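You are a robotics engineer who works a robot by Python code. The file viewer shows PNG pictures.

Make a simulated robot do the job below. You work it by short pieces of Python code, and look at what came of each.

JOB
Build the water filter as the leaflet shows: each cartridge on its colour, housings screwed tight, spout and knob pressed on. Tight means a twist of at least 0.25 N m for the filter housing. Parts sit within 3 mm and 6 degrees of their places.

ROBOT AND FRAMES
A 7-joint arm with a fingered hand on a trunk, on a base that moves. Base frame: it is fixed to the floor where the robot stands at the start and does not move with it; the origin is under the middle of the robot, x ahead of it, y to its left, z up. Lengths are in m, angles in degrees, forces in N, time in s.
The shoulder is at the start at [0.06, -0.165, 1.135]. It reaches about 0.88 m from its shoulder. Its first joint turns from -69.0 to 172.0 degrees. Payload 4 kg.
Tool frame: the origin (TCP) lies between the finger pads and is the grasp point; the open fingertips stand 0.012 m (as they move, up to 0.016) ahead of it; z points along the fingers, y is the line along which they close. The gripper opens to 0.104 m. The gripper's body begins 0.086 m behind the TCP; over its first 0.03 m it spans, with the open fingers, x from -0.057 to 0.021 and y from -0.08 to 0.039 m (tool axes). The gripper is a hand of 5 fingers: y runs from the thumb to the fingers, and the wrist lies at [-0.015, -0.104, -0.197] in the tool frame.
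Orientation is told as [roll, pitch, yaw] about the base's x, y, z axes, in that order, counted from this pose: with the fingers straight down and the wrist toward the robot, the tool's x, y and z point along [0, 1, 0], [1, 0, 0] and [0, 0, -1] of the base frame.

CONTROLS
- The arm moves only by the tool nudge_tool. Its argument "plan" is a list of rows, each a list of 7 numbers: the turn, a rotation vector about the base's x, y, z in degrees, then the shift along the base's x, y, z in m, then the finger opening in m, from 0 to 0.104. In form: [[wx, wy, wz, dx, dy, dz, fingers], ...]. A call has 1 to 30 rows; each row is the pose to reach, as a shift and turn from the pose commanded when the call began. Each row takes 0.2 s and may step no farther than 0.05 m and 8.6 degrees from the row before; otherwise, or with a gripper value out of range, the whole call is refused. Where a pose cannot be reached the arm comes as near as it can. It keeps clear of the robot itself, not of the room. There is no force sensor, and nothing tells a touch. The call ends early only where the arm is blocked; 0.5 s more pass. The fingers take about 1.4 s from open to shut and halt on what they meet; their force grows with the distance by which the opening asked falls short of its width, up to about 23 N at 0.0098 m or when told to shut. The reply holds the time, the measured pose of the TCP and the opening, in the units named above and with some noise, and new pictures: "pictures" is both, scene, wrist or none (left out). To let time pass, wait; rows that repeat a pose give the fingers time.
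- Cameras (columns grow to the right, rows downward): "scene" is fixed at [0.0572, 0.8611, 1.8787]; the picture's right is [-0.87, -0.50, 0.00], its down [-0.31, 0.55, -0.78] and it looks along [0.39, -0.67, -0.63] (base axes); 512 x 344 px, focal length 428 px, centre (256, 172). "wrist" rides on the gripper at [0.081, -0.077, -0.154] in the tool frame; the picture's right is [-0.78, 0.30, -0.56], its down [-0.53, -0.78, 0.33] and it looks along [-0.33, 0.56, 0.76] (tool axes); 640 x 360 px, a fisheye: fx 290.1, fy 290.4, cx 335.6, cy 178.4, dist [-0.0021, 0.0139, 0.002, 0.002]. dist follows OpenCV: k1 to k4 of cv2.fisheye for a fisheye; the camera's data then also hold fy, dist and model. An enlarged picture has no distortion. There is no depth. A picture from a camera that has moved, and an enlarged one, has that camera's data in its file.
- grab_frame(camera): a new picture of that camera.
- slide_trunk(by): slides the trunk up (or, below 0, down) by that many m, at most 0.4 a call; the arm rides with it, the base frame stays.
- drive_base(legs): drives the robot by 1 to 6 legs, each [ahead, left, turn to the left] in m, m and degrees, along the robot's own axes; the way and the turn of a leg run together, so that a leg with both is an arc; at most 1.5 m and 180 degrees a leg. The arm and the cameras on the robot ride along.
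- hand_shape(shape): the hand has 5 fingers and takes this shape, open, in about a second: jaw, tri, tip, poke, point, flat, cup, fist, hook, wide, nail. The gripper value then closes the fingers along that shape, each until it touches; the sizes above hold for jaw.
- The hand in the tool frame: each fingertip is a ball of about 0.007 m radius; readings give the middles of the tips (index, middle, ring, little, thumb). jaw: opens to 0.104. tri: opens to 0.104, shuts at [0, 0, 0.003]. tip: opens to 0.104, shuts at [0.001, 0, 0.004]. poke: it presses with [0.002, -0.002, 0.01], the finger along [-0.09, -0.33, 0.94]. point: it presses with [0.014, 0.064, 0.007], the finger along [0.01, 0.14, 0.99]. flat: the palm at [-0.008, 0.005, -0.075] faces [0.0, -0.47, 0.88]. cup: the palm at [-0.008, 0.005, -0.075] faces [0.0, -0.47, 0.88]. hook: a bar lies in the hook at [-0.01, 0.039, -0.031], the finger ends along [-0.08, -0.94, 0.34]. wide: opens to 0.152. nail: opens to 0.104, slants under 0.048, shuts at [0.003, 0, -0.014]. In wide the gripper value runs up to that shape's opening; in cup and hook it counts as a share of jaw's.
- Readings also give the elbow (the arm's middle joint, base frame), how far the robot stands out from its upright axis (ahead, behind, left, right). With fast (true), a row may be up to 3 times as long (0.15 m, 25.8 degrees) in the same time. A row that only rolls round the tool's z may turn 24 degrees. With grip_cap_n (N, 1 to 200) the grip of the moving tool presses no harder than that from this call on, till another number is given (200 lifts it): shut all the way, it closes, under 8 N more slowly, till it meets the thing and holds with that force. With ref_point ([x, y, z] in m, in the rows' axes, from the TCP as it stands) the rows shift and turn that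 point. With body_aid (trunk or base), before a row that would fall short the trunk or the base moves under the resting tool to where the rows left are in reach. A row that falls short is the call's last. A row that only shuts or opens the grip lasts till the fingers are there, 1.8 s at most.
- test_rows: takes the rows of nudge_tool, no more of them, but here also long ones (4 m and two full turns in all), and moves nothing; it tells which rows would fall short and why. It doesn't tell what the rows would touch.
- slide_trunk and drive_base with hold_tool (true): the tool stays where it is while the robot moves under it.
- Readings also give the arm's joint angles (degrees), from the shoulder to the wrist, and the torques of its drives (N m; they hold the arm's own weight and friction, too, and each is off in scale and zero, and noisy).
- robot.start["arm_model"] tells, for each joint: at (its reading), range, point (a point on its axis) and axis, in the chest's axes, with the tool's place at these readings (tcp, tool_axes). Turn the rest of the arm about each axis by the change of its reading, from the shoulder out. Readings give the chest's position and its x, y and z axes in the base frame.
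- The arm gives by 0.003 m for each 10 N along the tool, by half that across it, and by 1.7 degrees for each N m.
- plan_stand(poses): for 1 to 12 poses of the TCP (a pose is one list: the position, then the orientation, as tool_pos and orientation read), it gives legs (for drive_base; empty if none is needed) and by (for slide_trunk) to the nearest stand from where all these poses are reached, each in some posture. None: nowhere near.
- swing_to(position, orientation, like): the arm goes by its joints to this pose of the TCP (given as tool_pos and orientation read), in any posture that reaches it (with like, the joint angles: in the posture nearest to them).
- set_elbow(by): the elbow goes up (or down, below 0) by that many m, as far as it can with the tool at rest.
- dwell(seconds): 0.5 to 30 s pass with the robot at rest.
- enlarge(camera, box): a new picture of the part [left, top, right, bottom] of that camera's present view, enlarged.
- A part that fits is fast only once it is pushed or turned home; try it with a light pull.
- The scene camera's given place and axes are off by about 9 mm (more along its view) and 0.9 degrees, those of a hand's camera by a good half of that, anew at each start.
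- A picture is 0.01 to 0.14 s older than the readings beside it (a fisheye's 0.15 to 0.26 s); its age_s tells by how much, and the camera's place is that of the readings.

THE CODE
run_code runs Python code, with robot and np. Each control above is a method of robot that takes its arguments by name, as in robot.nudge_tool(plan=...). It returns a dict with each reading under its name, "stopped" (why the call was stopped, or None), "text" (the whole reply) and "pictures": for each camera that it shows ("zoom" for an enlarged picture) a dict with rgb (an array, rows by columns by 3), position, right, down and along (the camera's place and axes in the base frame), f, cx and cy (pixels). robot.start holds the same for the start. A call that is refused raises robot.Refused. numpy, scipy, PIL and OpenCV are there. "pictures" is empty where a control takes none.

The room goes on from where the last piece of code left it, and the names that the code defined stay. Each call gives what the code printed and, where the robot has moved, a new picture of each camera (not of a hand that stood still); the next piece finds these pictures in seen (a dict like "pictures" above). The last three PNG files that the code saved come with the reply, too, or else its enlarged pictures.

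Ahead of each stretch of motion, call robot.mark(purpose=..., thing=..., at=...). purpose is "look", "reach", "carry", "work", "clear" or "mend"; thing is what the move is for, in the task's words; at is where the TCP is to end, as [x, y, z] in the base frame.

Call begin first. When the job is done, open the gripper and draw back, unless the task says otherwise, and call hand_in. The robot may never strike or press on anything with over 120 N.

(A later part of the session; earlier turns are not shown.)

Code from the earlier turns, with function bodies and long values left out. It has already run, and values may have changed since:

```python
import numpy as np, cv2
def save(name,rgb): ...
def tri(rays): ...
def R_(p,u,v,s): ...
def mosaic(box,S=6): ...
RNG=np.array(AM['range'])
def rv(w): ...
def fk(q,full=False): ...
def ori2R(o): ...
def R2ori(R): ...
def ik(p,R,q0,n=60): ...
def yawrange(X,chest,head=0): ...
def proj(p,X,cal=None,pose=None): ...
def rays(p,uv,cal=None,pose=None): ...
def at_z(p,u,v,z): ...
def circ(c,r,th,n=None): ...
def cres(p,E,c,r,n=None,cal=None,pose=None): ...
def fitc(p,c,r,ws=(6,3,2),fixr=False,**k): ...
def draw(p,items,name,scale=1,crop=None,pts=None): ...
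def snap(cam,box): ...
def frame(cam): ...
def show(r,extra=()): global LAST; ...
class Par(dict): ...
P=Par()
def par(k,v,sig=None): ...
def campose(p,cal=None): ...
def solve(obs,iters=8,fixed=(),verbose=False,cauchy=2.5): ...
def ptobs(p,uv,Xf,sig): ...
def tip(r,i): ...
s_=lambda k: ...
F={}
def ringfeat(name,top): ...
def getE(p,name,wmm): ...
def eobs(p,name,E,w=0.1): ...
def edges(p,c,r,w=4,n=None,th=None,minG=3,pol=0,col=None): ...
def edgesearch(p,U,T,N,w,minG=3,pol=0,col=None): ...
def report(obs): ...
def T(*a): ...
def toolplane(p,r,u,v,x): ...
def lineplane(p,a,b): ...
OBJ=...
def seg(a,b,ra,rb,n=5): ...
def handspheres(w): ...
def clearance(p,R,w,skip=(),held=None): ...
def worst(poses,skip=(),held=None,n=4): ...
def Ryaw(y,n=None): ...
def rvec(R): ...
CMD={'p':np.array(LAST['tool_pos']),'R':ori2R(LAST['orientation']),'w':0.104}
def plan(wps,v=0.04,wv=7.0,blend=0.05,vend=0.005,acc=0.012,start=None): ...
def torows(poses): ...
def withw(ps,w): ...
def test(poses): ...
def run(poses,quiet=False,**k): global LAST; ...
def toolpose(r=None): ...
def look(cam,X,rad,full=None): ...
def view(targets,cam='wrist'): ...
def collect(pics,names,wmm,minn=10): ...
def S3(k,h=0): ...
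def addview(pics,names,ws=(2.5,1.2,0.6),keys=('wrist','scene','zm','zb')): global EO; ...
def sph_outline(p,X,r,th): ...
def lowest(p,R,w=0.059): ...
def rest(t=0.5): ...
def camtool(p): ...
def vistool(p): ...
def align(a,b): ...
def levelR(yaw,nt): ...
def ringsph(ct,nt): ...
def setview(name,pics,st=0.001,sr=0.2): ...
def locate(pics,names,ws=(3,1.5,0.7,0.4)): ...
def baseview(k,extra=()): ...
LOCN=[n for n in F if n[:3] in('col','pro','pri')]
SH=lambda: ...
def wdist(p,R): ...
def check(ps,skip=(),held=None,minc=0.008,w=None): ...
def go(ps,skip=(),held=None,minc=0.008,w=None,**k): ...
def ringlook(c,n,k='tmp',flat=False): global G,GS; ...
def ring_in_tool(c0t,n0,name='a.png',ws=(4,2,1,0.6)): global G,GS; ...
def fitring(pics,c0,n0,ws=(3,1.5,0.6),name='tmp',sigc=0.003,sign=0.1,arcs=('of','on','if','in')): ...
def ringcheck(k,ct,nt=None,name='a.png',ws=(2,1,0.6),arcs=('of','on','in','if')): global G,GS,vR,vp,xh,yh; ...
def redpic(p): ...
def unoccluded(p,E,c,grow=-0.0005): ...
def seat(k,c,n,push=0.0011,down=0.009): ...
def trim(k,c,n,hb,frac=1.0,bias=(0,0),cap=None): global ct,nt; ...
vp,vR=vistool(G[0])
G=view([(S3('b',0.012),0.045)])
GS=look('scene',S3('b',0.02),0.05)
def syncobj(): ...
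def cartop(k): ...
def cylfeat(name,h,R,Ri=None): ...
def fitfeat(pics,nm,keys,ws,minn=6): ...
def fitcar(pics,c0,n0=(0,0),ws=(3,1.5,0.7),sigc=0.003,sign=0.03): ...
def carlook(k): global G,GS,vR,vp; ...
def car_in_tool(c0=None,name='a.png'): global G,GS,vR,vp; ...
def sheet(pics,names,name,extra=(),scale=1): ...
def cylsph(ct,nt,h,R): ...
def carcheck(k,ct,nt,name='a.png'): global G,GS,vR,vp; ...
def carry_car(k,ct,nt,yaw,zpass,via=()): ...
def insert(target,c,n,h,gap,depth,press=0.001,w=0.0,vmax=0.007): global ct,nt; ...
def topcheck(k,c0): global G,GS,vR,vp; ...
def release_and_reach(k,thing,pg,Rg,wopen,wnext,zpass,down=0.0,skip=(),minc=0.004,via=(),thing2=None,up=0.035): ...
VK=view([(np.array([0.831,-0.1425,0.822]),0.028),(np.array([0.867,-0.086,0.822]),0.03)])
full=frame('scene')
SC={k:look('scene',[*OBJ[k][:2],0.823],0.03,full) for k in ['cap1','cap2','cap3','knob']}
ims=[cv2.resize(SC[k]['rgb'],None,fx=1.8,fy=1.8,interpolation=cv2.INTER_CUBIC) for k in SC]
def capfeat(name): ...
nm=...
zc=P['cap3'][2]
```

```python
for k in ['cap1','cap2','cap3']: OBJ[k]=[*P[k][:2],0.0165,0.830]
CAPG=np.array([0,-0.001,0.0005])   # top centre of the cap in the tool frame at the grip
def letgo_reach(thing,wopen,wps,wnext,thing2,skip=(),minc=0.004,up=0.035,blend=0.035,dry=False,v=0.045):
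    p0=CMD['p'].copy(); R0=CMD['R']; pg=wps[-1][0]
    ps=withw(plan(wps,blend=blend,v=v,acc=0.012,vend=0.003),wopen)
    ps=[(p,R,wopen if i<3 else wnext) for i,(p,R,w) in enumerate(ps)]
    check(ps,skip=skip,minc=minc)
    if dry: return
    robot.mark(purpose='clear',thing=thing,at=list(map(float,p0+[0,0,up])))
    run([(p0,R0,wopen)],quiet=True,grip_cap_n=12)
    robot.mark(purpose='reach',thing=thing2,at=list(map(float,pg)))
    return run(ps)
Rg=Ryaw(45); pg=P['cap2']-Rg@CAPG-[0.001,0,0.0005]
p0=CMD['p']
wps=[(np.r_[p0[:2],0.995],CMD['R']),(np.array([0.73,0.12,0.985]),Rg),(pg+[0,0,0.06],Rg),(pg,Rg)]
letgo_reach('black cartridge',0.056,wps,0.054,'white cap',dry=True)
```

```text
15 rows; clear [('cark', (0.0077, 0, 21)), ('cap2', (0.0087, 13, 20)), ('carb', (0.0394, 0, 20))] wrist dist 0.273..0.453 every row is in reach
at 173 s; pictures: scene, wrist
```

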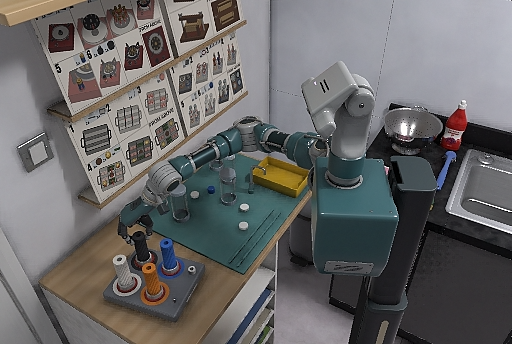

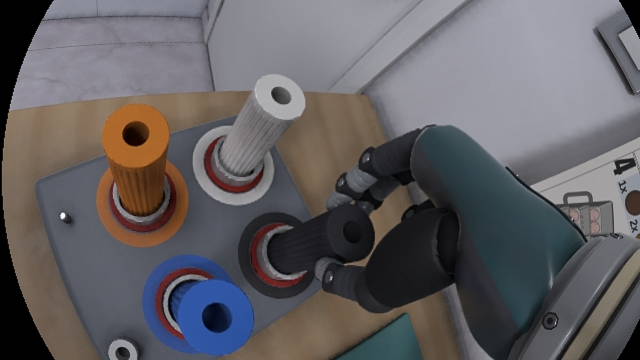

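```python
r=letgo_reach('black cartridge',0.056,wps,0.054,'white cap')
def caplook(c0,n0=(0,0),sigc=0.003,sign=1e-4,ws=(3,1.5,0.7),scene=True,name='a.png'):
    global G,GS,vp,vR
    G=view([(np.array(c0)-[0,0,0.004],0.03)]); GS=look('scene',np.array(c0)-[0,0,0.004],0.03); vp,vR=vistool(G[0])
    par('cp',c0,sigc); par('cpn',n0,sign); nm=capfeat('cp')
    fitfeat(G+([GS] if scene else []),nm,('cp','cpn'),ws); c,n=P['cp'].copy(),P['cpn'].copy()
    print('top in tool mm',vR.T@(c-vp)*1000,'axis',vR.T@rv([-n[1],n[0],0])[:,2],'true-cmd',(vp-CMD['p'])*1000); sheet(G+[GS],nm,name); return c,n
c,n=caplook(P['cap2'])
```

```text
15 rows; clear [('cark', (0.0077, 0, 21)), ('cap2', (0.0087, 13, 20)), ('carb', (0.0394, 0, 20))] wrist dist 0.273..0.453 every row is in reach
t 178.4 pos [0.6256, -0.0358, 0.8287] ori [0.3, -0.3, 45.1] w 0.0547 stopped None
  q [56.8, 98.3, -104.6, 131.7, 18.9, -22.8, 55.6] tq [2.82, 9.67, 5.11, 3.94, -0.28, 0.36, -0.01]
  err mm [ 2.  -0.8 -1.1] deg [0.42 0.   0.1 ] elbow [0.4534, -0.345, 1.2266]
[('w', 30, 0.14), ('w', 30, 0.09), ('s', 30, np.float64(0.35)), ('s', 30, np.float64(0.18))] {'cp': ([0.6236, -0.035, 0.8301], [0.2, 0.1, 0.2]), 'cpn': ([0.0, -0.0], [0.1, 0.1])}
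top in tool mm [ 1.6837 -1.4873 -0.2522] axis [ 0.005   0.0041 -1.    ] true-cmd [ 2.2285 -0.0503  0.1311]
at 178 s; pictures: scene, wrist, a.png
```

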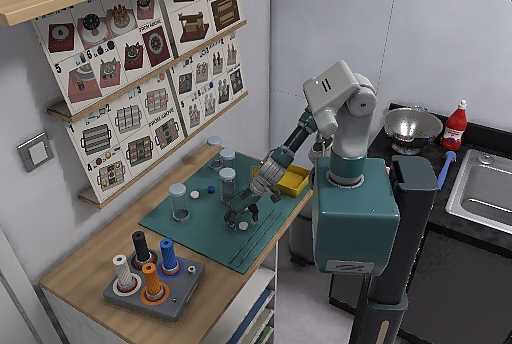

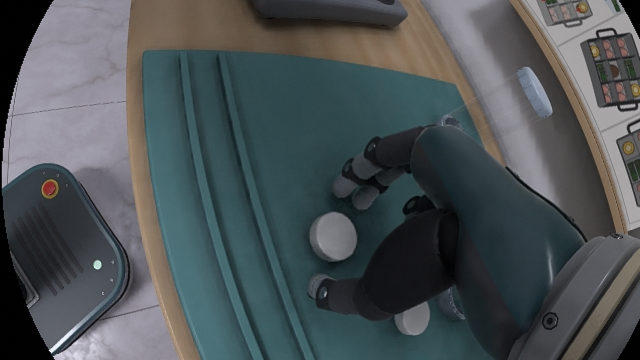

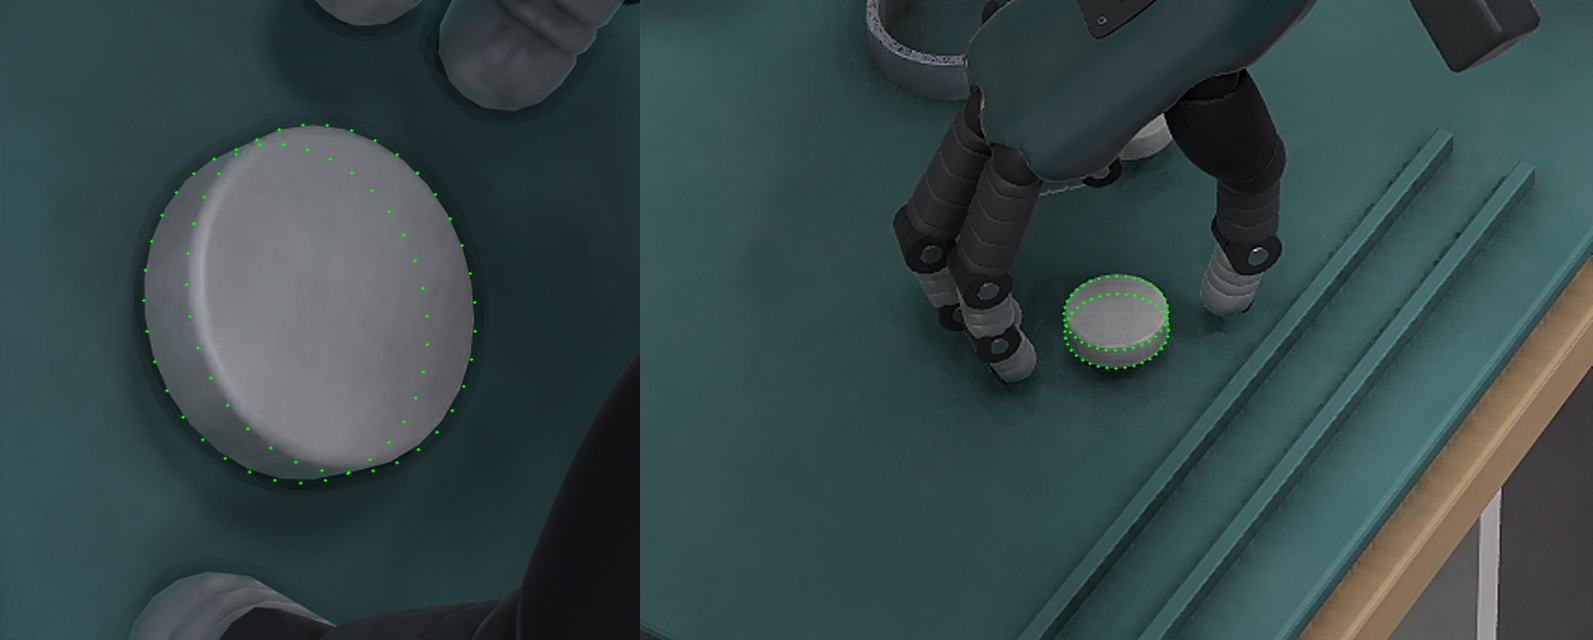

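```python
def capgrip(c,want=np.array([0,-0.001,-0.0003]),cap=5,wmid=0.040):
    d=c-(vp+vR@want); p1=CMD['p']+d; print('trim mm',d*1000)
    run([(p1,CMD['R'],wmid+0.006),(p1,CMD['R'],wmid)],quiet=True,grip_cap_n=12)
    r=run([(p1,CMD['R'],0.0)],grip_cap_n=cap); print(r['fingertips']); return r
r=capgrip(c)
c,n=caplook(c,sign=0.05)
```

```text
trim mm [-1.5377  0.8415 -0.0413]
t 180.8 pos [0.6235, -0.0349, 0.8301] ori [0.3, -0.3, 45.1] w 0.0246 stopped None
  q [56.9, 98.3, -104.8, 132.1, 18.2, -23.2, 56.1] tq [2.38, 9.58, 4.9, 3.63, -0.34, 0.4, -0.02]
  err mm [ 1.4 -0.7  0.4] deg [0.42 0.   0.1 ] elbow [0.4517, -0.3473, 1.227]
[[0.0095, 0.0176, 0.0042], [-0.0093, 0.0192, 0.0041], [-0.0253, -0.0072, -0.0571], [-0.0366, -0.0085, -0.0636], [-0.0004, -0.0221, 0.0032]]
[('w', 11, 0.08), ('w', 18, 0.03), ('s', 17, np.float64(0.11)), ('s', 20, np.float64(0.06))] {'cp': ([0.6239, -0.0377, 0.8289], [0.2, 0.2, 0.4]), 'cpn': ([-0.0373, -0.0012], [14.4, 21.8])}
top in tool mm [-2.0049 -1.5463  1.7005] axis [ 0.0296 -0.0225 -0.9993] true-cmd [ 1.5265 -1.0143  0.8905]
at 181 s; pictures: scene, wrist, a.png
```

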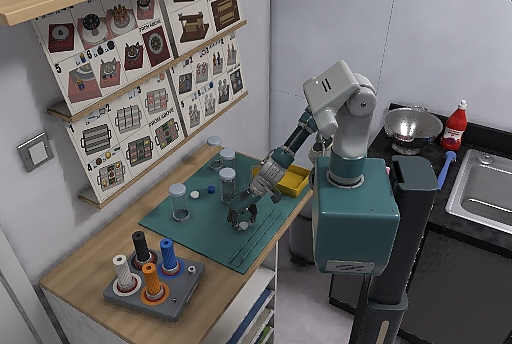

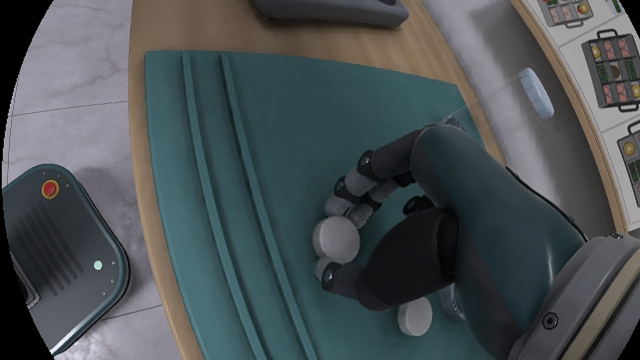

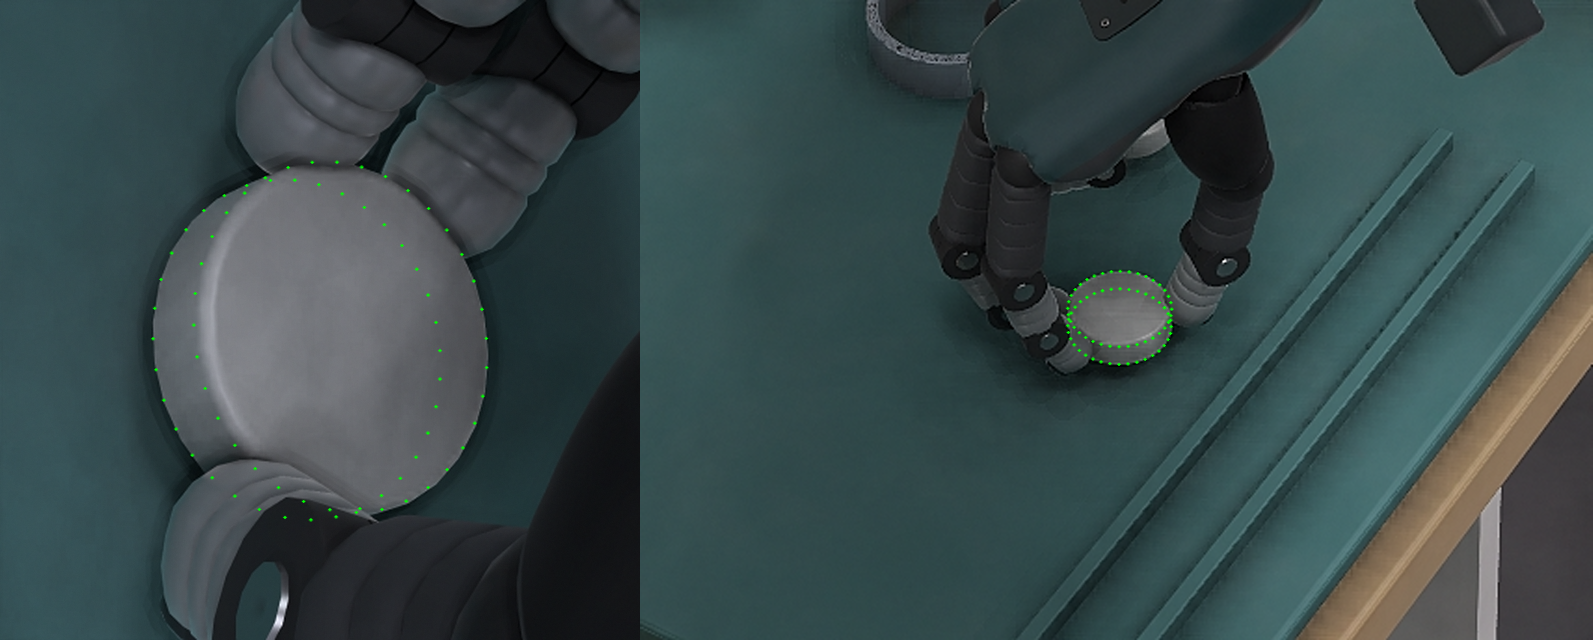

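```python
HCAP=0.0172
ct=np.array([-0.0017,-0.0015,0.001]); nt=np.array([0,0,-1.])
def capsph(ct): return np.array([[*(ct+[0,0,0.0045]),0.0165],[*(ct+[0,0,0.011]),0.0075]])
def ZT(): return s_('zb')+s_('hcar')+0.0004
def carry_cap(k,ct,nt,yaw,via,dry=False,skip=(),zh=0.005):
    Rp=levelR(yaw,nt); ph=np.r_[P['S'+k],ZT()+zh+HCAP]-Rp@ct-[0.001,-0.0005,0.001]
    wp=list(via)+[(ph+[0,0,0.03],Rp),(ph,Rp)]
    ps=withw(plan(wp,blend=0.035,v=0.042,acc=0.009,vend=0.003),0.0)
    check(ps,held=capsph(ct),skip=['car'+k]+list(skip),w=0.028)
    if dry: return
    robot.mark(purpose='carry',thing='white cap',at=list(map(float,ph-[0,0,0.013])))
    return run(ps+[ps[-1]])
p0=CMD['p'].copy(); del OBJ['cap2']
r=carry_cap('o',ct,nt,45,[(p0+[0,0,0.05],CMD['R']),(np.array([0.685,0.14,1.005]),Ryaw(45))])
print(r['fingertips'])
def cartopfeat(k):
    F['top'+k]=(lambda:(P['T'+k],s_('Rcar'),None),dict(minG=2))
    F['hol'+k]=(lambda:(P['T'+k],s_('Rcari'),None),dict(pol=1,minG=1.5))
for k in 'kbwo': par('T'+k,[*P['S'+k],ZT()],[0.002,0.002,0.0005]); cartopfeat(k)
p,R=toolpose(); c0=p+R@ct
G=baseview('o',[(c0-[0,0,0.012],0.032)]); GS=look('scene',c0-[0,0,0.012],0.03)
locate(G[:-1],[n for n in LOCN if n[:3]!='pri']); vp,vR=vistool(G[0])
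par('cp',vp+vR@ct,0.002); par('cpn',[0,0],0.05); nm=capfeat('cp')
sheet([G[-1],GS],nm+['topo','holo'],'a.png')
```

```text
18 rows; clear [('carb', (0.0306, 10, 67)), ('carw', (0.0488, 17, 10)), ('cap1', (0.056, 0, 39))] wrist dist 0.265..0.410 every row is in reach
t 185.0 pos [0.6995, 0.3354, 0.9752] ori [0.3, -0.3, 45.1] w 0.0237 stopped None
  q [74.0, 34.4, -78.3, 111.0, 48.0, -75.1, 56.5] tq [12.17, 0.65, 7.73, 2.01, -0.8, 0.44, -0.05]
  err mm [ 0.3 -0.5 -0.3] deg [0.42 0.   0.1 ] elbow [0.6655, -0.0658, 1.1365]
[[0.0091, 0.0178, 0.0032], [-0.0093, 0.0192, 0.0041], [-0.0252, -0.0046, -0.0645], [-0.0365, -0.0063, -0.0697], [0.0001, -0.0222, 0.0021]]
{'v74': (9, 0.043)}
v74 [ 0.0012 -0.0003 -0.0001 -0.0014 -0.0014 -0.0003] [0.0004 0.0004 0.0003 0.0013 0.0014 0.0005]
at 185 s; pictures: scene, wrist, a.png
```

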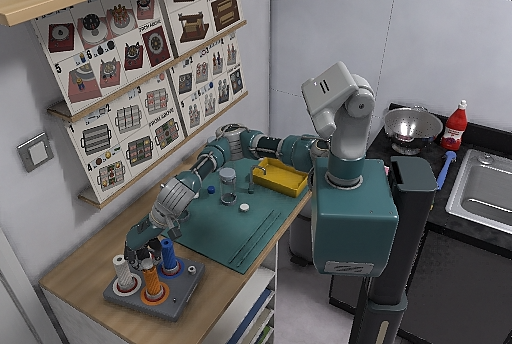

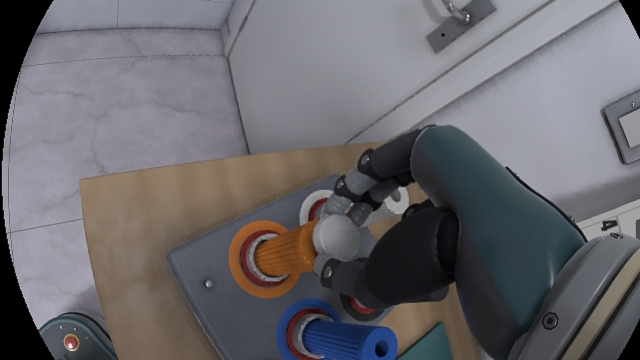

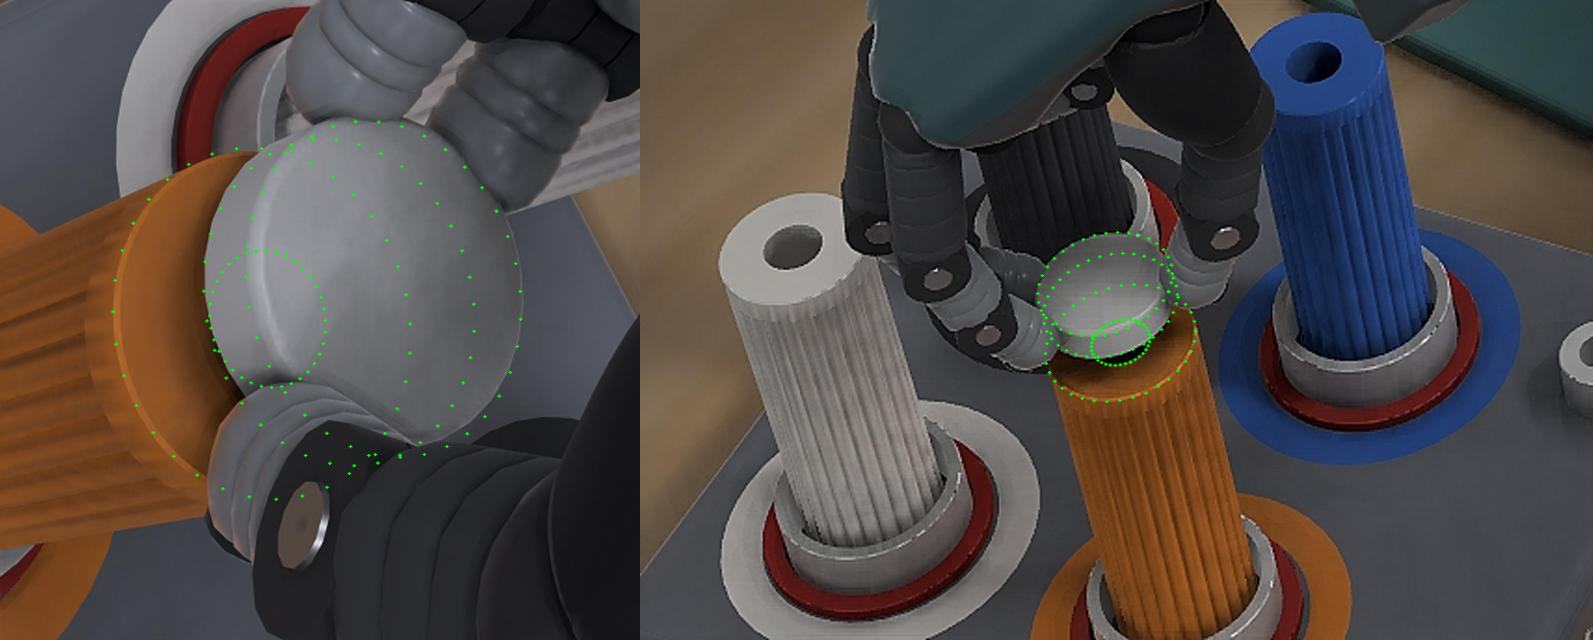

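```python
def capfeat(name,pol=-1):
    def ax(): n=P[name+'n']; return rv([-n[1],n[0],0])[:,2]
    F[name+'F']=(lambda:(P[name]-ax()*0.0005,s_('Rcap')-0.0003,P[name+'n']),dict(side='far',half=85,pol=pol,minG=1.5))
    F[name+'B']=(lambda:(P[name]-ax()*(s_('tcap')-0.0005),s_('Rcap')-0.0003,P[name+'n']),dict(side='near',half=85,pol=pol,minG=1.5))
    return [name+'F',name+'B']
def capcheck(k,ct,fresh=True,name='a.png',ws=(2,1,0.6)):
    global G,GS,vp,vR
    if fresh:
        p,R=toolpose(); c0=p+R@ct
        G=baseview(k,[(c0-[0,0,0.012],0.032)]); GS=look('scene',c0-[0,0,0.012],0.03)
        locate(G[:-1],[n for n in LOCN if n[:3]!='pri']); vp,vR=vistool(G[0])
    par('cp',vp+vR@ct,0.002); par('cpn',[0,0],0.04); nm=capfeat('cp',0)
    par('T'+k,[*P['S'+k],ZT()],[0.001,0.001,0.0003]); F['top'+k]=(lambda:(P['T'+k],s_('Rcar'),None),dict(side='near',half=70,minG=1.5))
    fitfeat([G[-1],GS],nm+['top'+k],('cp','cpn','T'+k),ws); c,n=P['cp'].copy(),P['cpn'].copy(); nn=rv([-n[1],n[0],0])[:,2]
    print('plug offset mm',((c-nn*HCAP)-P['T'+k])*1000,'top offset',(c-P['T'+k])*1000,'cartridge top vs socket',(P['T'+k][:2]-P['S'+k])*1000,'in tool',vR.T@(c-vp)*1000,'true-cmd',(vp-CMD['p'])*1000)
    sheet([G[-1],GS],nm+['top'+k],name); return c,n
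c,n=capcheck('o',ct,fresh=False)
```

```text
[('w', 7, 0.04), ('w', 18, 0.03), ('wo', 24, 0.03), ('s', 16, np.float64(0.09)), ('s', 20, np.float64(0.05)), ('so', 22, np.float64(0.15))] {'cp': ([0.7013, 0.3337, 0.9751], [0.3, 0.2, 0.4]), 'cpn': ([-0.0189, 0.001], [13.6, 21.0]), 'To': ([0.7002, 0.3329, 0.9533], [0.2, 0.1, 0.3])}
plug offset mm [1.3715 0.8076 4.6414] top offset [ 1.047   0.8242 21.8383] cartridge top vs socket [-0.087  -0.2546] in tool [-1.2953 -0.6246  0.8174] true-cmd [ 1.6256 -0.8409  0.3978]
at 185 s; pictures: a.png
```

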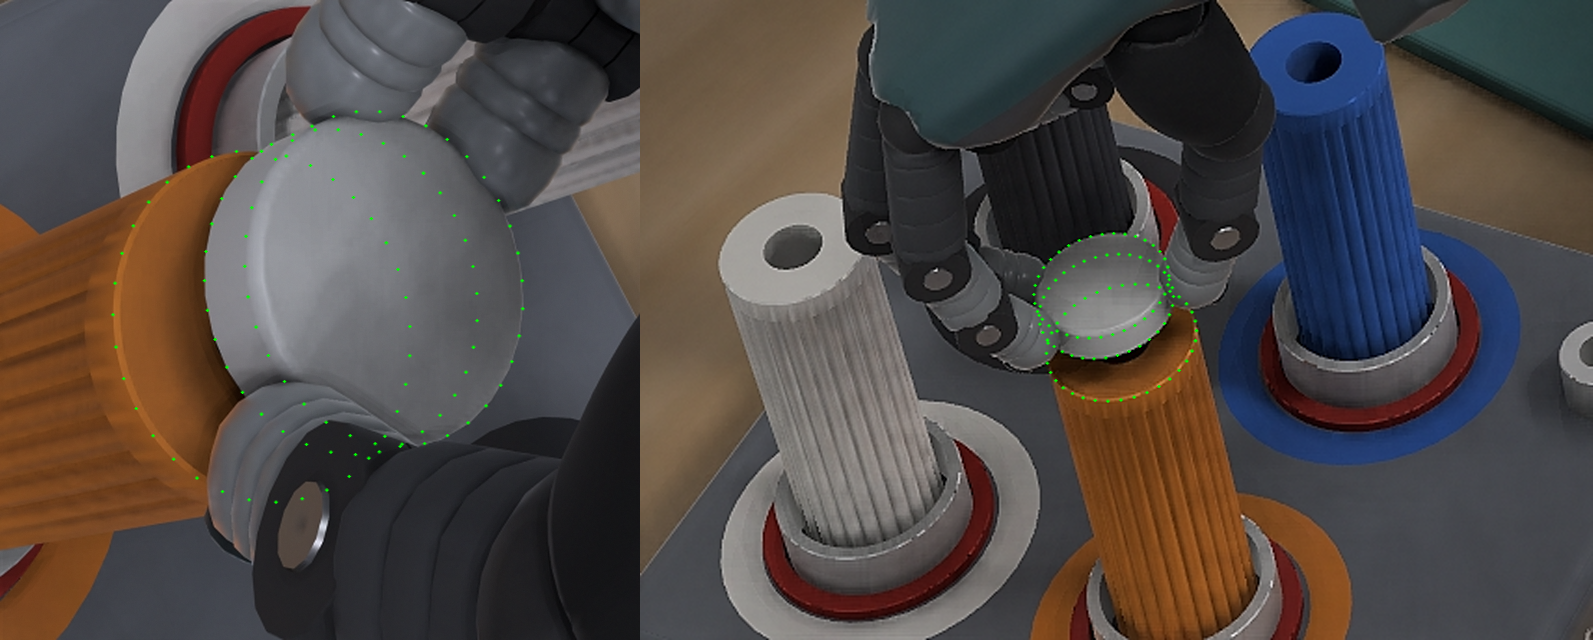

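```python
def capinsert(k,c,n,press=0.0008):
    gap=c[2]-HCAP-P['T'+k][2]
    robot.mark(purpose='carry',thing='white cap',at=list(map(float,CMD['p']-[0,0,c[2]-P['T'+k][2]-s_('tcap')])))
    return insert(P['T'+k]-[0,0,HCAP-s_('tcap')],c,n*0.5,HCAP,gap,0.008,press=press,vmax=0.004)
r=capinsert('o',c,n); print(r['fingertips'])
c,n=capcheck('o',ct)
```

```text
t 186.7 pos [0.7007, 0.3353, 0.9624] ori [0.5, 0.3, 45.1] w 0.0219 stopped None
  q [72.7, 34.5, -78.8, 110.4, 47.1, -74.1, 56.4] tq [11.78, 0.47, 7.16, 1.98, -0.75, 0.39, -0.04]
  err mm [2.6 0.2 0.8] deg [0.11 0.03 0.1 ] elbow [0.6636, -0.0669, 1.1338]
[[0.0091, 0.0178, 0.0032], [-0.0093, 0.0192, 0.0041], [-0.0252, -0.0046, -0.0645], [-0.0365, -0.0063, -0.0697], [-0.0003, -0.0219, 0.003]]
{'v75': (9, 0.046)}
v75 [ 0.001  -0.0006  0.0008 -0.0003 -0.0005  0.0013] [0.0003 0.0004 0.0003 0.0013 0.0014 0.0005]
[('w', 6, 0.04), ('w', 18, 0.03), ('wo', 19, 0.1), ('s', 12, np.float64(0.25)), ('s', 20, np.float64(0.04)), ('so', 25, np.float64(0.5))] {'cp': ([0.7014, 0.3323, 0.9621], [0.3, 0.2, 0.4]), 'cpn': ([-0.0029, -0.0075], [14.3, 22.4]), 'To': ([0.7008, 0.3329, 0.9536], [0.2, 0.1, 0.3])}
plug offset mm [ 0.6448 -0.4336 -8.691 ] top offset [ 0.5942 -0.562   8.5084] cartridge top vs socket [ 0.5024 -0.2711] in tool [-1.8295 -0.4669  1.2159] true-cmd [ 2.3218 -1.1523  1.6733]
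at 187 s; pictures: scene, wrist, a.png
```

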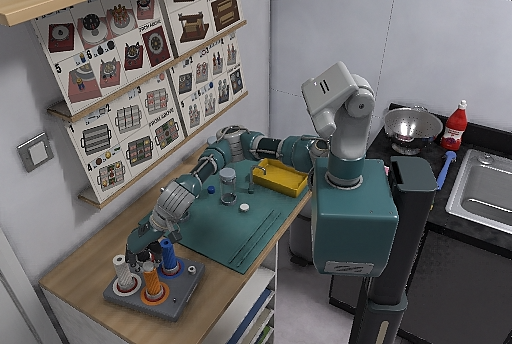

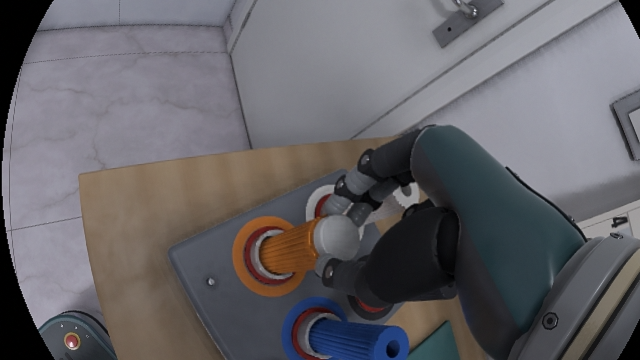

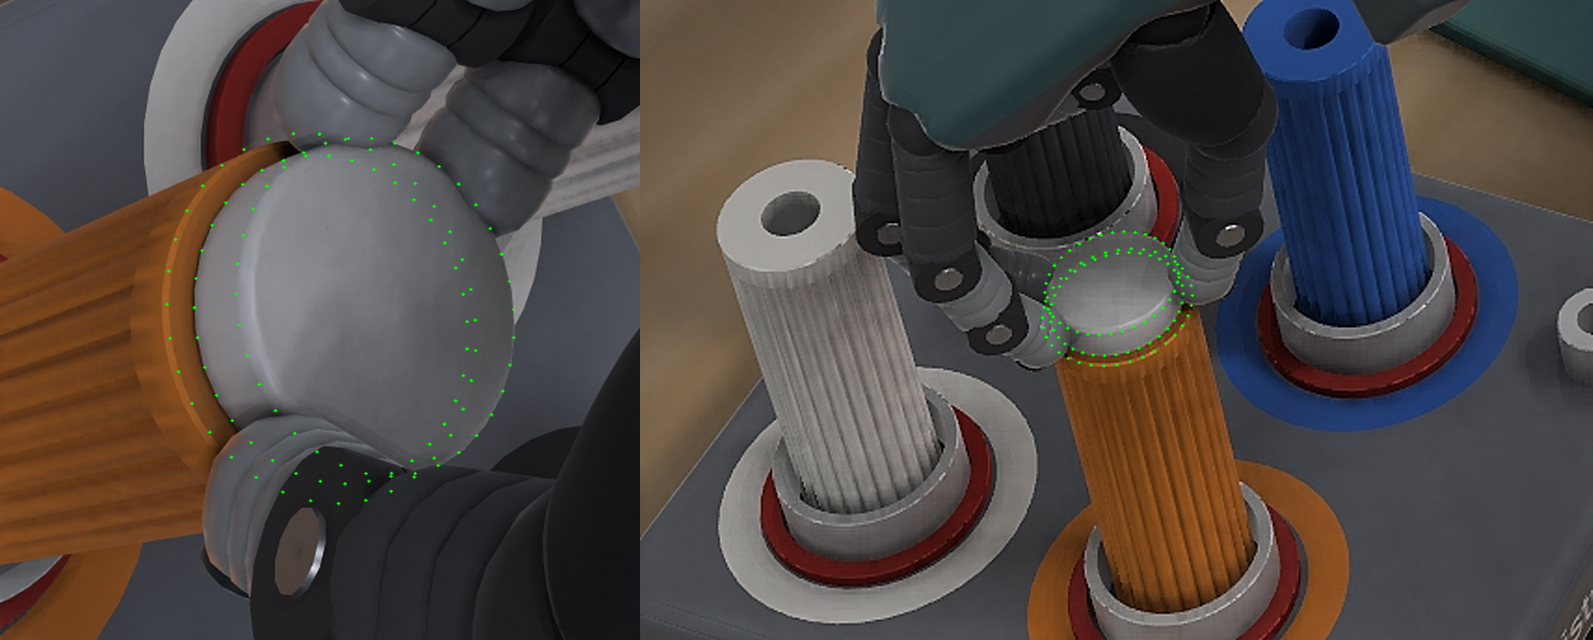

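```python
OBJ['caro'][3]=ZT()+0.009
par('cap4',[0.872,-0.3565,0.8298],[0.004,0.004,1e-4]); par('cap4n',[0,0],1e-4)
for k in ['cap1','cap3','cap4']:
    print(k)
    for y in range(-90,181,15):
        R=Ryaw(y); p=P[k]-R@CAPG
        print('  ',y,worst([(p+[0,0,dz],R,0.046) for dz in (0,0.03,0.06,0.09,0.12)],skip=[k],n=2),round(wdist(p,R),3))
```

```text
cap1
   -90 [('h1', (0.0234, 0, 47)), ('spout3', (0.0339, 0, 14))] 0.367
   -75 [('h1', (0.0169, 0, 46)), ('spout2', (0.0331, 2, 14))] 0.344
   -60 [('h1', (0.01, 0, 9)), ('spout4', (0.0299, 0, 45))] 0.325
   -45 [('h1', (0.0047, 1, 9)), ('spout3', (0.0248, 0, 45))] 0.311
   -30 [('h1', (0.0023, 2, 4)), ('spout2', (0.0238, 0, 45))] 0.304
   -15 [('h1', (-0.0045, 0, 14)), ('spout', (0.0237, 1, 45))] 0.305
   0 [('h1', (-0.009, 2, 14)), ('spout', (0.028, 1, 45))] 0.314
   15 [('h1', (-0.006, 2, 14)), ('spout4', (0.0247, 0, 57))] 0.329
   30 [('h1', (-0.0122, 0, 54)), ('spout3', (0.0173, 0, 57))] 0.349
   45 [('h1', (-0.0183, 0, 45)), ('spout3', (0.0093, 0, 58))] 0.372
   60 [('h1', (-0.0144, 0, 54)), ('spout3', (0.003, 0, 59))] 0.396
   75 [('h1', (-0.0102, 0, 55)), ('spout2', (0.0001, 0, 59))] 0.419
   90 [('h1', (-0.0112, 0, 56)), ('spout', (-0.0005, 0, 59))] 0.44
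   105 [('h1', (-0.0142, 0, 56)), ('spout', (0.0014, 0, 59))] 0.458
   120 [('h1', (-0.0157, 0, 57)), ('spout', (0.0105, 0, 59))] 0.471
   135 [('h1', (-0.0197, 0, 58)), ('spout2', (0.0227, 0, 65))] 0.481
   150 [('h1', (-0.0197, 0, 58)), ('spout', (0.02, 0, 65))] 0.485
   165 [('h1', (-0.0197, 0, 58)), ('spout', (0.0234, 0, 65))] 0.485
   180 [('h1', (-0.0175, 0, 58)), ('h2', (0.0344, 0, 65))] 0.479
cap3
   -90 [('ledge', (-0.0094, 0, 65)), ('h4', (-0.0002, 0, 58))] 0.547
   -75 [('h4', (0.0045, 0, 59)), ('ledge', (0.0153, 0, 65))] 0.522
   -60 [('h4', (0.0131, 0, 59)), ('knob', (0.0264, 0, 10))] 0.5
   -45 [('h4', (0.0242, 0, 65)), ('h1', (0.03, 0, 57))] 0.482
   -30 [('h1', (0.0232, 0, 58)), ('h4', (0.0242, 0, 65))] 0.47
   -15 [('h1', (0.0144, 0, 59)), ('h4', (0.0249, 0, 65))] 0.466
   0 [('h1', (0.0086, 0, 59)), ('knob', (0.0327, 0, 20))] 0.471
   15 [('h1', (0.0088, 0, 59)), ('knob', (0.0253, 0, 20))] 0.483
   30 [('h1', (0.0151, 0, 59)), ('knob', (0.019, 0, 20))] 0.501
   45 [('knob', (0.0146, 0, 20)), ('h1', (0.0262, 0, 65))] 0.523
   60 [('knob', (0.0133, 0, 20)), ('h1', (0.0242, 0, 65))] 0.548
   75 [('knob', (0.0155, 0, 20)), ('h1', (0.0242, 0, 65))] 0.574
   90 [('ledge', (0.0176, 0, 62)), ('knob', (0.0206, 0, 20))] 0.599
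   105 [('ledge', (-0.0077, 0, 62)), ('h2', (0.0253, 0, 65))] 0.62
   120 [('ledge', (-0.0285, 4, 62)), ('h2', (0.0245, 0, 65))] 0.639
   135 [('ledge', (-0.0435, 4, 62)), ('h4', (0.0258, 1, 54))] 0.652
   150 [('ledge', (-0.0516, 0, 62)), ('h4', (0.0193, 0, 45))] 0.661
   165 [('ledge', (-0.0522, 4, 62)), ('h4', (0.0191, 0, 45))] 0.663
   180 [('ledge', (-0.0454, 0, 61)), ('knob', (0.0245, 0, 0))] 0.66
cap4
   -90 [('ledge', (-0.016, 0, 65)), ('h3', (-0.0114, 0, 58))] 0.598
   -75 [('h3', (-0.0007, 0, 58)), ('ledge', (0.0087, 0, 65))] 0.579
   -60 [('h3', (0.0101, 0, 49)), ('h2', (0.019, 0, 59))] 0.565
   -45 [('h3', (0.0201, 0, 49)), ('h2', (0.0286, 0, 59))] 0.559
   -30 [('h2', (0.0244, 0, 65)), ('h3', (0.026, 0, 48))] 0.56
   -15 [('h2', (0.0243, 0, 65)), ('h3', (0.0273, 0, 47))] 0.569
   0 [('h3', (0.023, 0, 46)), ('h2', (0.0258, 0, 65))] 0.586
   15 [('h3', (0.0163, 0, 9)), ('ledge', (0.04, 4, 14))] 0.607
   30 [('h3', (0.0101, 1, 9)), ('ledge', (0.0369, 4, 45))] 0.632
   45 [('h3', (0.0064, 2, 4)), ('ledge', (0.032, 4, 45))] 0.658
   60 [('h3', (0.0024, 0, 14)), ('ledge', (0.0307, 4, 45))] 0.683
   75 [('h3', (-0.0045, 0, 14)), ('ledge', (0.0331, 4, 45))] 0.707
   90 [('h3', (-0.0047, 2, 14)), ('ledge', (0.011, 0, 62))] 0.727
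   105 [('ledge', (-0.0143, 0, 62)), ('h3', (-0.0052, 0, 54))] 0.743
   120 [('ledge', (-0.0351, 4, 62)), ('h3', (-0.0131, 0, 45))] 0.753
   135 [('ledge', (-0.0501, 4, 62)), ('h3', (-0.0138, 0, 45))] 0.758
   150 [('ledge', (-0.0582, 4, 62)), ('h3', (-0.0068, 0, 54))] 0.757
   165 [('ledge', (-0.0588, 4, 62)), ('h3', (-0.0056, 0, 55))] 0.75
   180 [('ledge', (-0.052, 4, 61)), ('h3', (-0.01, 0, 56))] 0.738
at 187 s; pictures: none, as the robot has not moved
```

```python
print(RNG); print(LAST.keys()); print(LAST['chest'] if 'chest' in LAST else None)
def qpath(ps,q0=None):
    ch=np.array(LAST['chest']['position'] if isinstance(LAST['chest'],dict) else LAST['chest'][0]); 
    return ch
p0=CMD['p'].copy()
for y in (-55,-65,-75):
    Rg=Ryaw(y); pg=P['cap1']-Rg@CAPG-[0.001,0,0.0005]
    wps=[(np.r_[p0[:2],1.005],CMD['R']),(np.array([0.69,0.14,1.0]),Ryaw(-5)),(pg+[-0.005,0.015,0.13],Rg),(pg+[0,0,0.04],Rg),(pg,Rg)]
    ps=withw(plan(wps,blend=0.035,v=0.045,wv=8,acc=0.012,vend=0.003),0.048)
    print(y,len(ps),worst(ps,skip=['caro']),min(wdist(a,b) for a,b,c in ps))
    t=robot.test_rows(plan=torows(ps[-30:])); print(t['text'][:600])
```

```text
[[ -66.  170.]
 [ -23.  147.]
 [-147.  147.]
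 [   2.  144.]
 [-164.  164.]
 [-115.  115.]
 [-172.  172.]]
dict_keys(['stopped', 'text', 'time_s', 'tool_pos', 'orientation', 'width', 'shape', 'fingertips', 'joint angles', 'joint torques', 'elbow', "joints allow a turn about the tool's z of", 'trunk travel left (down, up)', 'robot x, y, heading', 'stands out', 'chest position', 'chest axes', 'pictures'])
None
-55 21 [('cap1', (0.0056, 20, 20)), ('h1', (0.0089, 18, 9)), ('spout4', (0.0282, 18, 45)), ('spout3', (0.0286, 18, 45))] 0.25223059629014166
every row is in reach
fingertips at the last pose, as now bent (base frame): [[0.686, -0.126, 0.826], [0.672, -0.138, 0.826], [0.645, -0.127, 0.894], [0.634, -0.133, 0.899], [0.656, -0.099, 0.827]]
-65 22 [('cap1', (0.0054, 20, 20)), ('h1', (0.0133, 21, 9)), ('spout4', (0.0322, 21, 45)), ('spout', (0.0328, 21, 14))] 0.26112873389070734
every row is in reach
fingertips at the last pose, as now bent (base frame): [[0.684, -0.129, 0.826], [0.668, -0.138, 0.826], [0.643, -0.123, 0.894], [0.632, -0.127, 0.899], [0.659, -0.097, 0.827]]
-75 23 [('cap1', (0.0053, 22, 20)), ('h1', (0.0179, 22, 46)), ('spout2', (0.0325, 22, 14)), ('spout3', (0.0342, 20, 14))] 0.2692427862020412
every row is in reach
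fingertips at the last pose, as now bent (base frame): [[0.681, -0.132, 0.826], [0.664, -0.138, 0.826], [0.643, -0.119, 0.894], [0.631, -0.12, 0.899], [0.663, -0.096, 0.827]]
at 187 s; pictures: scene, wrist
```

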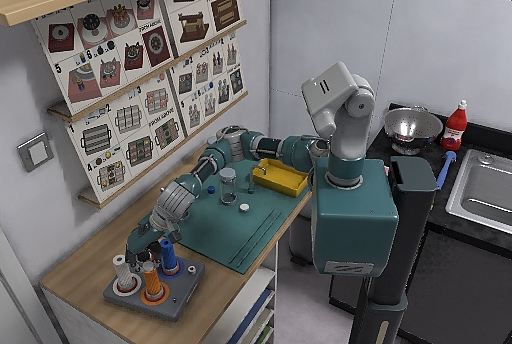

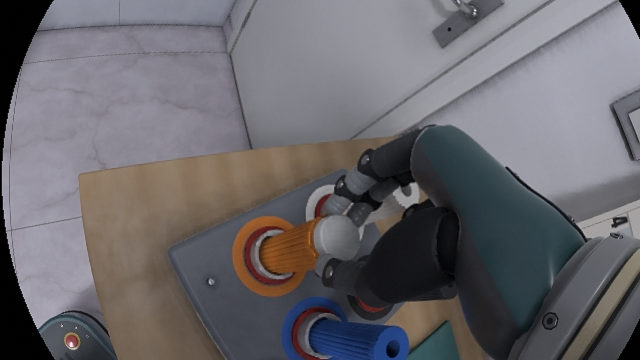

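```python
print(LAST["joints allow a turn about the tool's z of"])
CHP=np.array(LAST['chest position']); CHR=np.array(LAST['chest axes']).T
def qsim(ps,q=None):
    q=np.array(LAST['joint angles']) if q is None else q; out=[]
    for p,R,w in ps:
        q,e=ik(CHR.T@(p-CHP),CHR.T@R,q,14); out.append(np.r_[q,e*1000])
    return np.array(out)
Rg=Ryaw(-68); pg=P['cap1']-Rg@np.array([0,-0.001,-0.0003])-[0.0015,-0.0005,0.0005]
wps=[(np.r_[p0[:2],1.005],CMD['R']),(np.array([0.71,0.14,1.0]),Ryaw(-5)),(pg+[0.0,0.022,0.105],Rg),(pg+[0,0,0.04],Rg),(pg,Rg)]
ps=withw(plan(wps,blend=0.035,v=0.045,wv=8,acc=0.012,vend=0.003),0.05)
print(np.round(qsim(ps)[::2],0)); check(ps,skip=['caro'],minc=0.004)
```

```text
[130.0, -200.0]
[[  74.   35.  -78.  111.   49.  -75.   56.    0.]
 [  77.   38.  -77.  116.   50.  -81.   63.    0.]
 [  77.   45.  -78.  123.   48.  -89.   77.    0.]
 [  78.   51.  -80.  128.   48.  -97.   90.    0.]
 [  79.   58.  -82.  132.   48. -103.  103.    0.]
 [  78.   64.  -85.  136.   49. -107.  116.    0.]
 [  77.   71.  -88.  137.   51. -110.  127.    0.]
 [  75.   78.  -89.  137.   53. -110.  137.    0.]
 [  69.   84.  -92.  134.   51. -106.  144.    0.]
 [  61.   83.  -94.  129.   44.  -98.  147.    0.]
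 [  56.   81.  -93.  127.   42.  -96.  148.    0.]]
22 rows; clear [('cap1', (0.007, 20, 20)), ('h1', (0.0144, 16, 4)), ('spout2', (0.0327, 21, 14))] wrist dist 0.278..0.407 every row is in reach
at 187 s; pictures: scene, wrist
```

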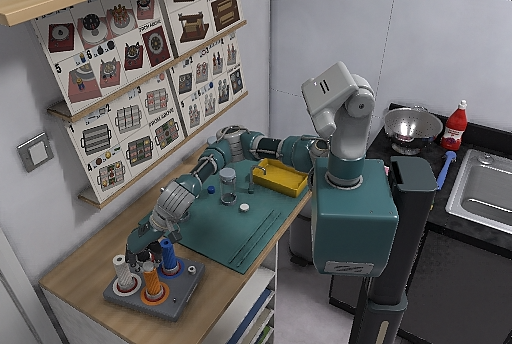

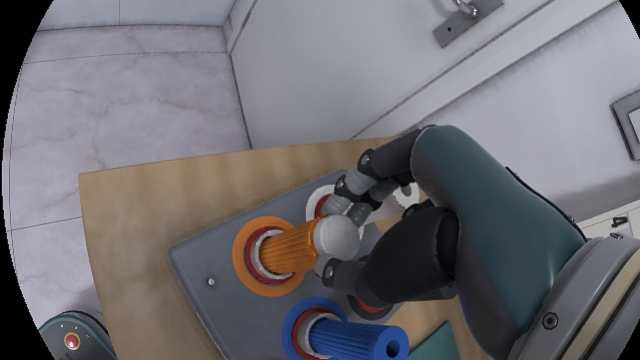

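```python
wps=[(np.r_[p0[:2],1.005],CMD['R']),(np.array([0.705,0.17,0.998]),Ryaw(18)),(np.array([0.668,-0.04,0.905]),Ryaw(-52)),(pg+[0,0,0.04],Rg),(pg,Rg)]
ps=withw(plan(wps,blend=0.035,v=0.045,wv=8,acc=0.012,vend=0.003),0.05)
Q=qsim(ps); print(Q.min(0).round(),Q.max(0).round()); check(ps,skip=['caro'],minc=0.004)
def letgo_reach(thing,wopen,wps,wnext,thing2,skip=(),minc=0.004,up=0.035,blend=0.035,dry=False,v=0.045,wv=8):
    p0=CMD['p'].copy(); R0=CMD['R']; pg=wps[-1][0]
    ps=withw(plan(wps,blend=blend,v=v,wv=wv,acc=0.012,vend=0.003),wopen)
    ps=[(p,R,wopen if i<3 else wnext) for i,(p,R,w) in enumerate(ps)]
    Q=qsim(ps); print(Q.min(0).round(),Q.max(0).round())
    check(ps,skip=skip,minc=minc)
    if dry: return
    robot.mark(purpose='clear',thing=thing,at=list(map(float,p0+[0,0,up])))
    run([(p0,R0,wopen)],quiet=True,grip_cap_n=12)
    robot.mark(purpose='reach',thing=thing2,at=list(map(float,pg)))
    return run(ps)
if Q[:,5].min()>-106:
    r=letgo_reach('white cap',0.05,wps,0.05,'white cap',skip=['caro'])
    c,n=caplook(P['cap1'])
```

```text
[  49.   35.  -87.  111.   41. -107.   56.    0.] [ 77.  83. -77. 138.  51. -75. 148.   0.]
21 rows; clear [('cap1', (0.007, 19, 20)), ('h1', (0.0129, 16, 4)), ('spout2', (0.0327, 20, 14))] wrist dist 0.272..0.407 every row is in reach
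at 187 s; pictures: scene, wrist
```

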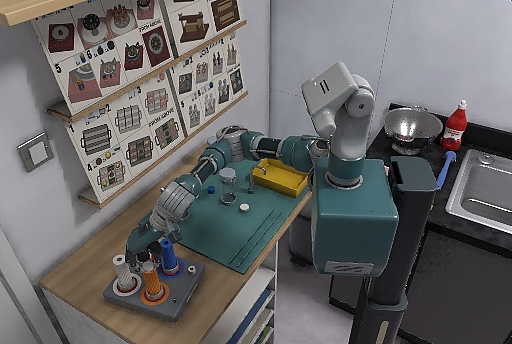

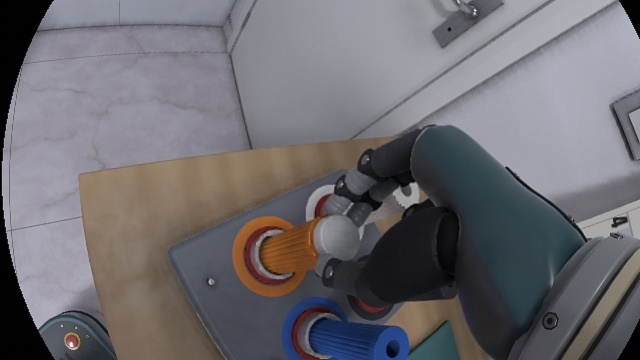

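```python
wps=[(np.r_[p0[:2],1.005],CMD['R']),(np.array([0.705,0.17,0.998]),Ryaw(20)),(np.array([0.663,-0.05,0.90]),Ryaw(-57)),(pg+[0,0,0.035],Rg),(pg,Rg)]
r=letgo_reach('white cap',0.05,wps,0.05,'white cap',skip=['caro'])
c,n=caplook(P['cap1'])
```

```text
[  49.   35.  -87.  111.   41. -108.   56.    0.] [ 77.  83. -77. 139.  51. -75. 148.   0.]
21 rows; clear [('cap1', (0.007, 19, 20)), ('h1', (0.0145, 17, 9)), ('spout2', (0.0327, 20, 14))] wrist dist 0.271..0.407 every row is in reach
t 193.0 pos [0.6674, -0.1164, 0.8285] ori [0.2, 0.0, -67.8] w 0.0496 stopped None
  q [44.3, 80.1, -80.3, 126.7, 40.2, -98.2, 147.4] tq [4.77, 11.86, 5.31, 3.13, -0.57, -0.35, -0.02]
  err mm [ 0.7  0.2 -0.5] deg [ 0.08 -0.19  0.2 ] elbow [0.5264, -0.3014, 1.1599]
[('w', 29, 0.06), ('w', 30, 0.03), ('s', 15, np.float64(0.45))] {'cp': ([0.668, -0.1143, 0.8291], [0.1, 0.2, 0.3]), 'cpn': ([0.0, 0.0], [0.1, 0.1])}
top in tool mm [ 0.7023 -1.4118 -0.6374] axis [ 0.0036  0.0003 -1.    ] true-cmd [ 1.1721  0.7017 -0.4475]
at 193 s; pictures: scene, wrist, a.png
```

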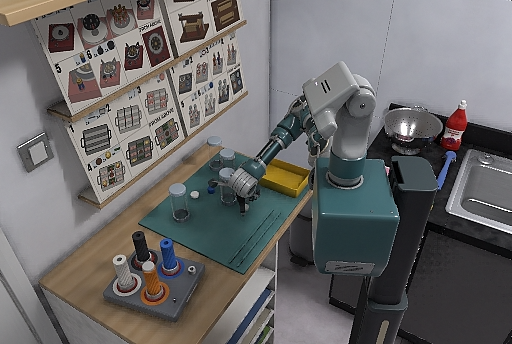

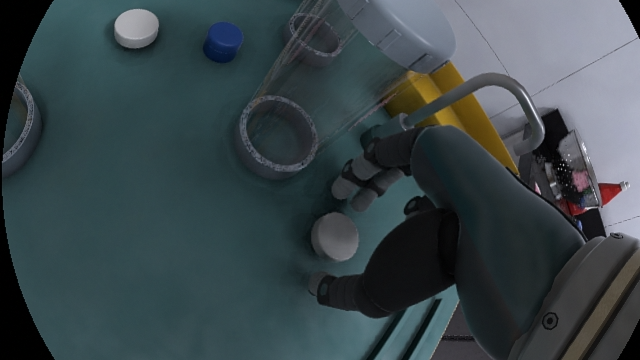

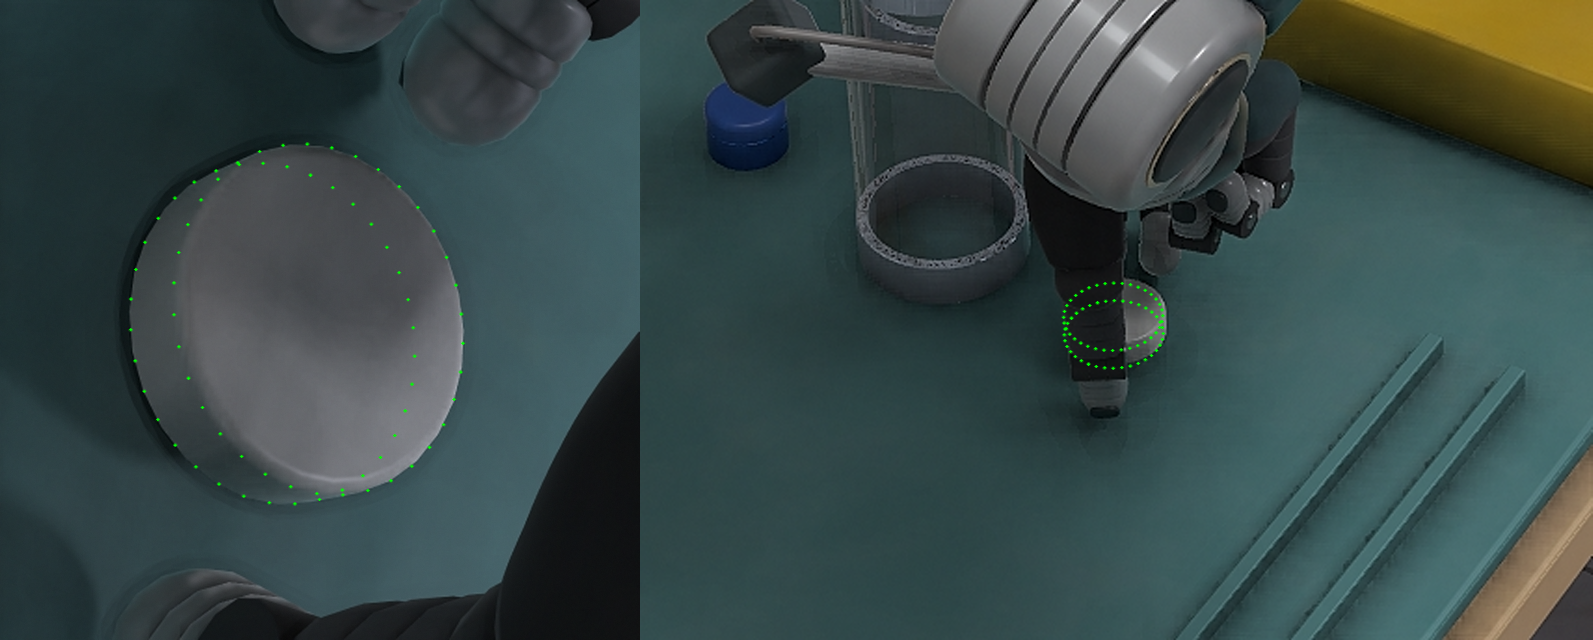

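```python
VS1=view([([0.7445,-0.1305,0.82],0.04),([0.7445,-0.1305,0.94],0.04),([0.831,-0.1425,0.822],0.025),([0.696,-0.213,0.845],0.035),([0.668,-0.213,0.93],0.05),([0.809,-0.232,0.82],0.04),(P['cap3'],0.025),(P['cap1'],0.03)])
print(len(VS1))
save('b.png',np.vstack([np.hstack([cv2.resize(p['rgb'],(640,640)) for p in VS1[:3]]),np.hstack([cv2.resize(p['rgb'],(640,640)) for p in VS1[3:6]])]))
r=capgrip(c,want=np.array([-0.0005,-0.001,-0.0006]))
c,n=caplook(c,sign=0.03,scene=False)
```

```text
8
trim mm [0.9573 0.8357 0.0416]
t 195.2 pos [0.6704, -0.1158, 0.8299] ori [0.2, 0.0, -67.8] w 0.0253 stopped None
  q [44.4, 79.9, -80.2, 126.5, 40.3, -98.4, 147.2] tq [4.97, 11.68, 5.32, 2.89, -0.55, -0.3, -0.01]
  err mm [ 2.7 -0.1  0.9] deg [ 0.08 -0.19  0.2 ] elbow [0.5284, -0.3014, 1.1597]
[[0.0092, 0.0192, 0.0035], [-0.0088, 0.0201, 0.0036], [-0.0249, -0.0066, -0.0559], [-0.0373, -0.0081, -0.063], [0.0002, -0.0212, 0.003]]
[('w', 8, 0.04), ('w', 18, 0.03)] {'cp': ([0.6672, -0.1158, 0.8303], [0.3, 0.9, 1.5]), 'cpn': ([0.0094, -0.0015], [22.4, 24.2])}
top in tool mm [-1.0257 -1.3095 -0.8458] axis [ 0.012   0.0068 -0.9999] true-cmd [ 0.9207 -0.8549  0.4189]
at 195 s; pictures: scene, wrist, b.png, a.png
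```

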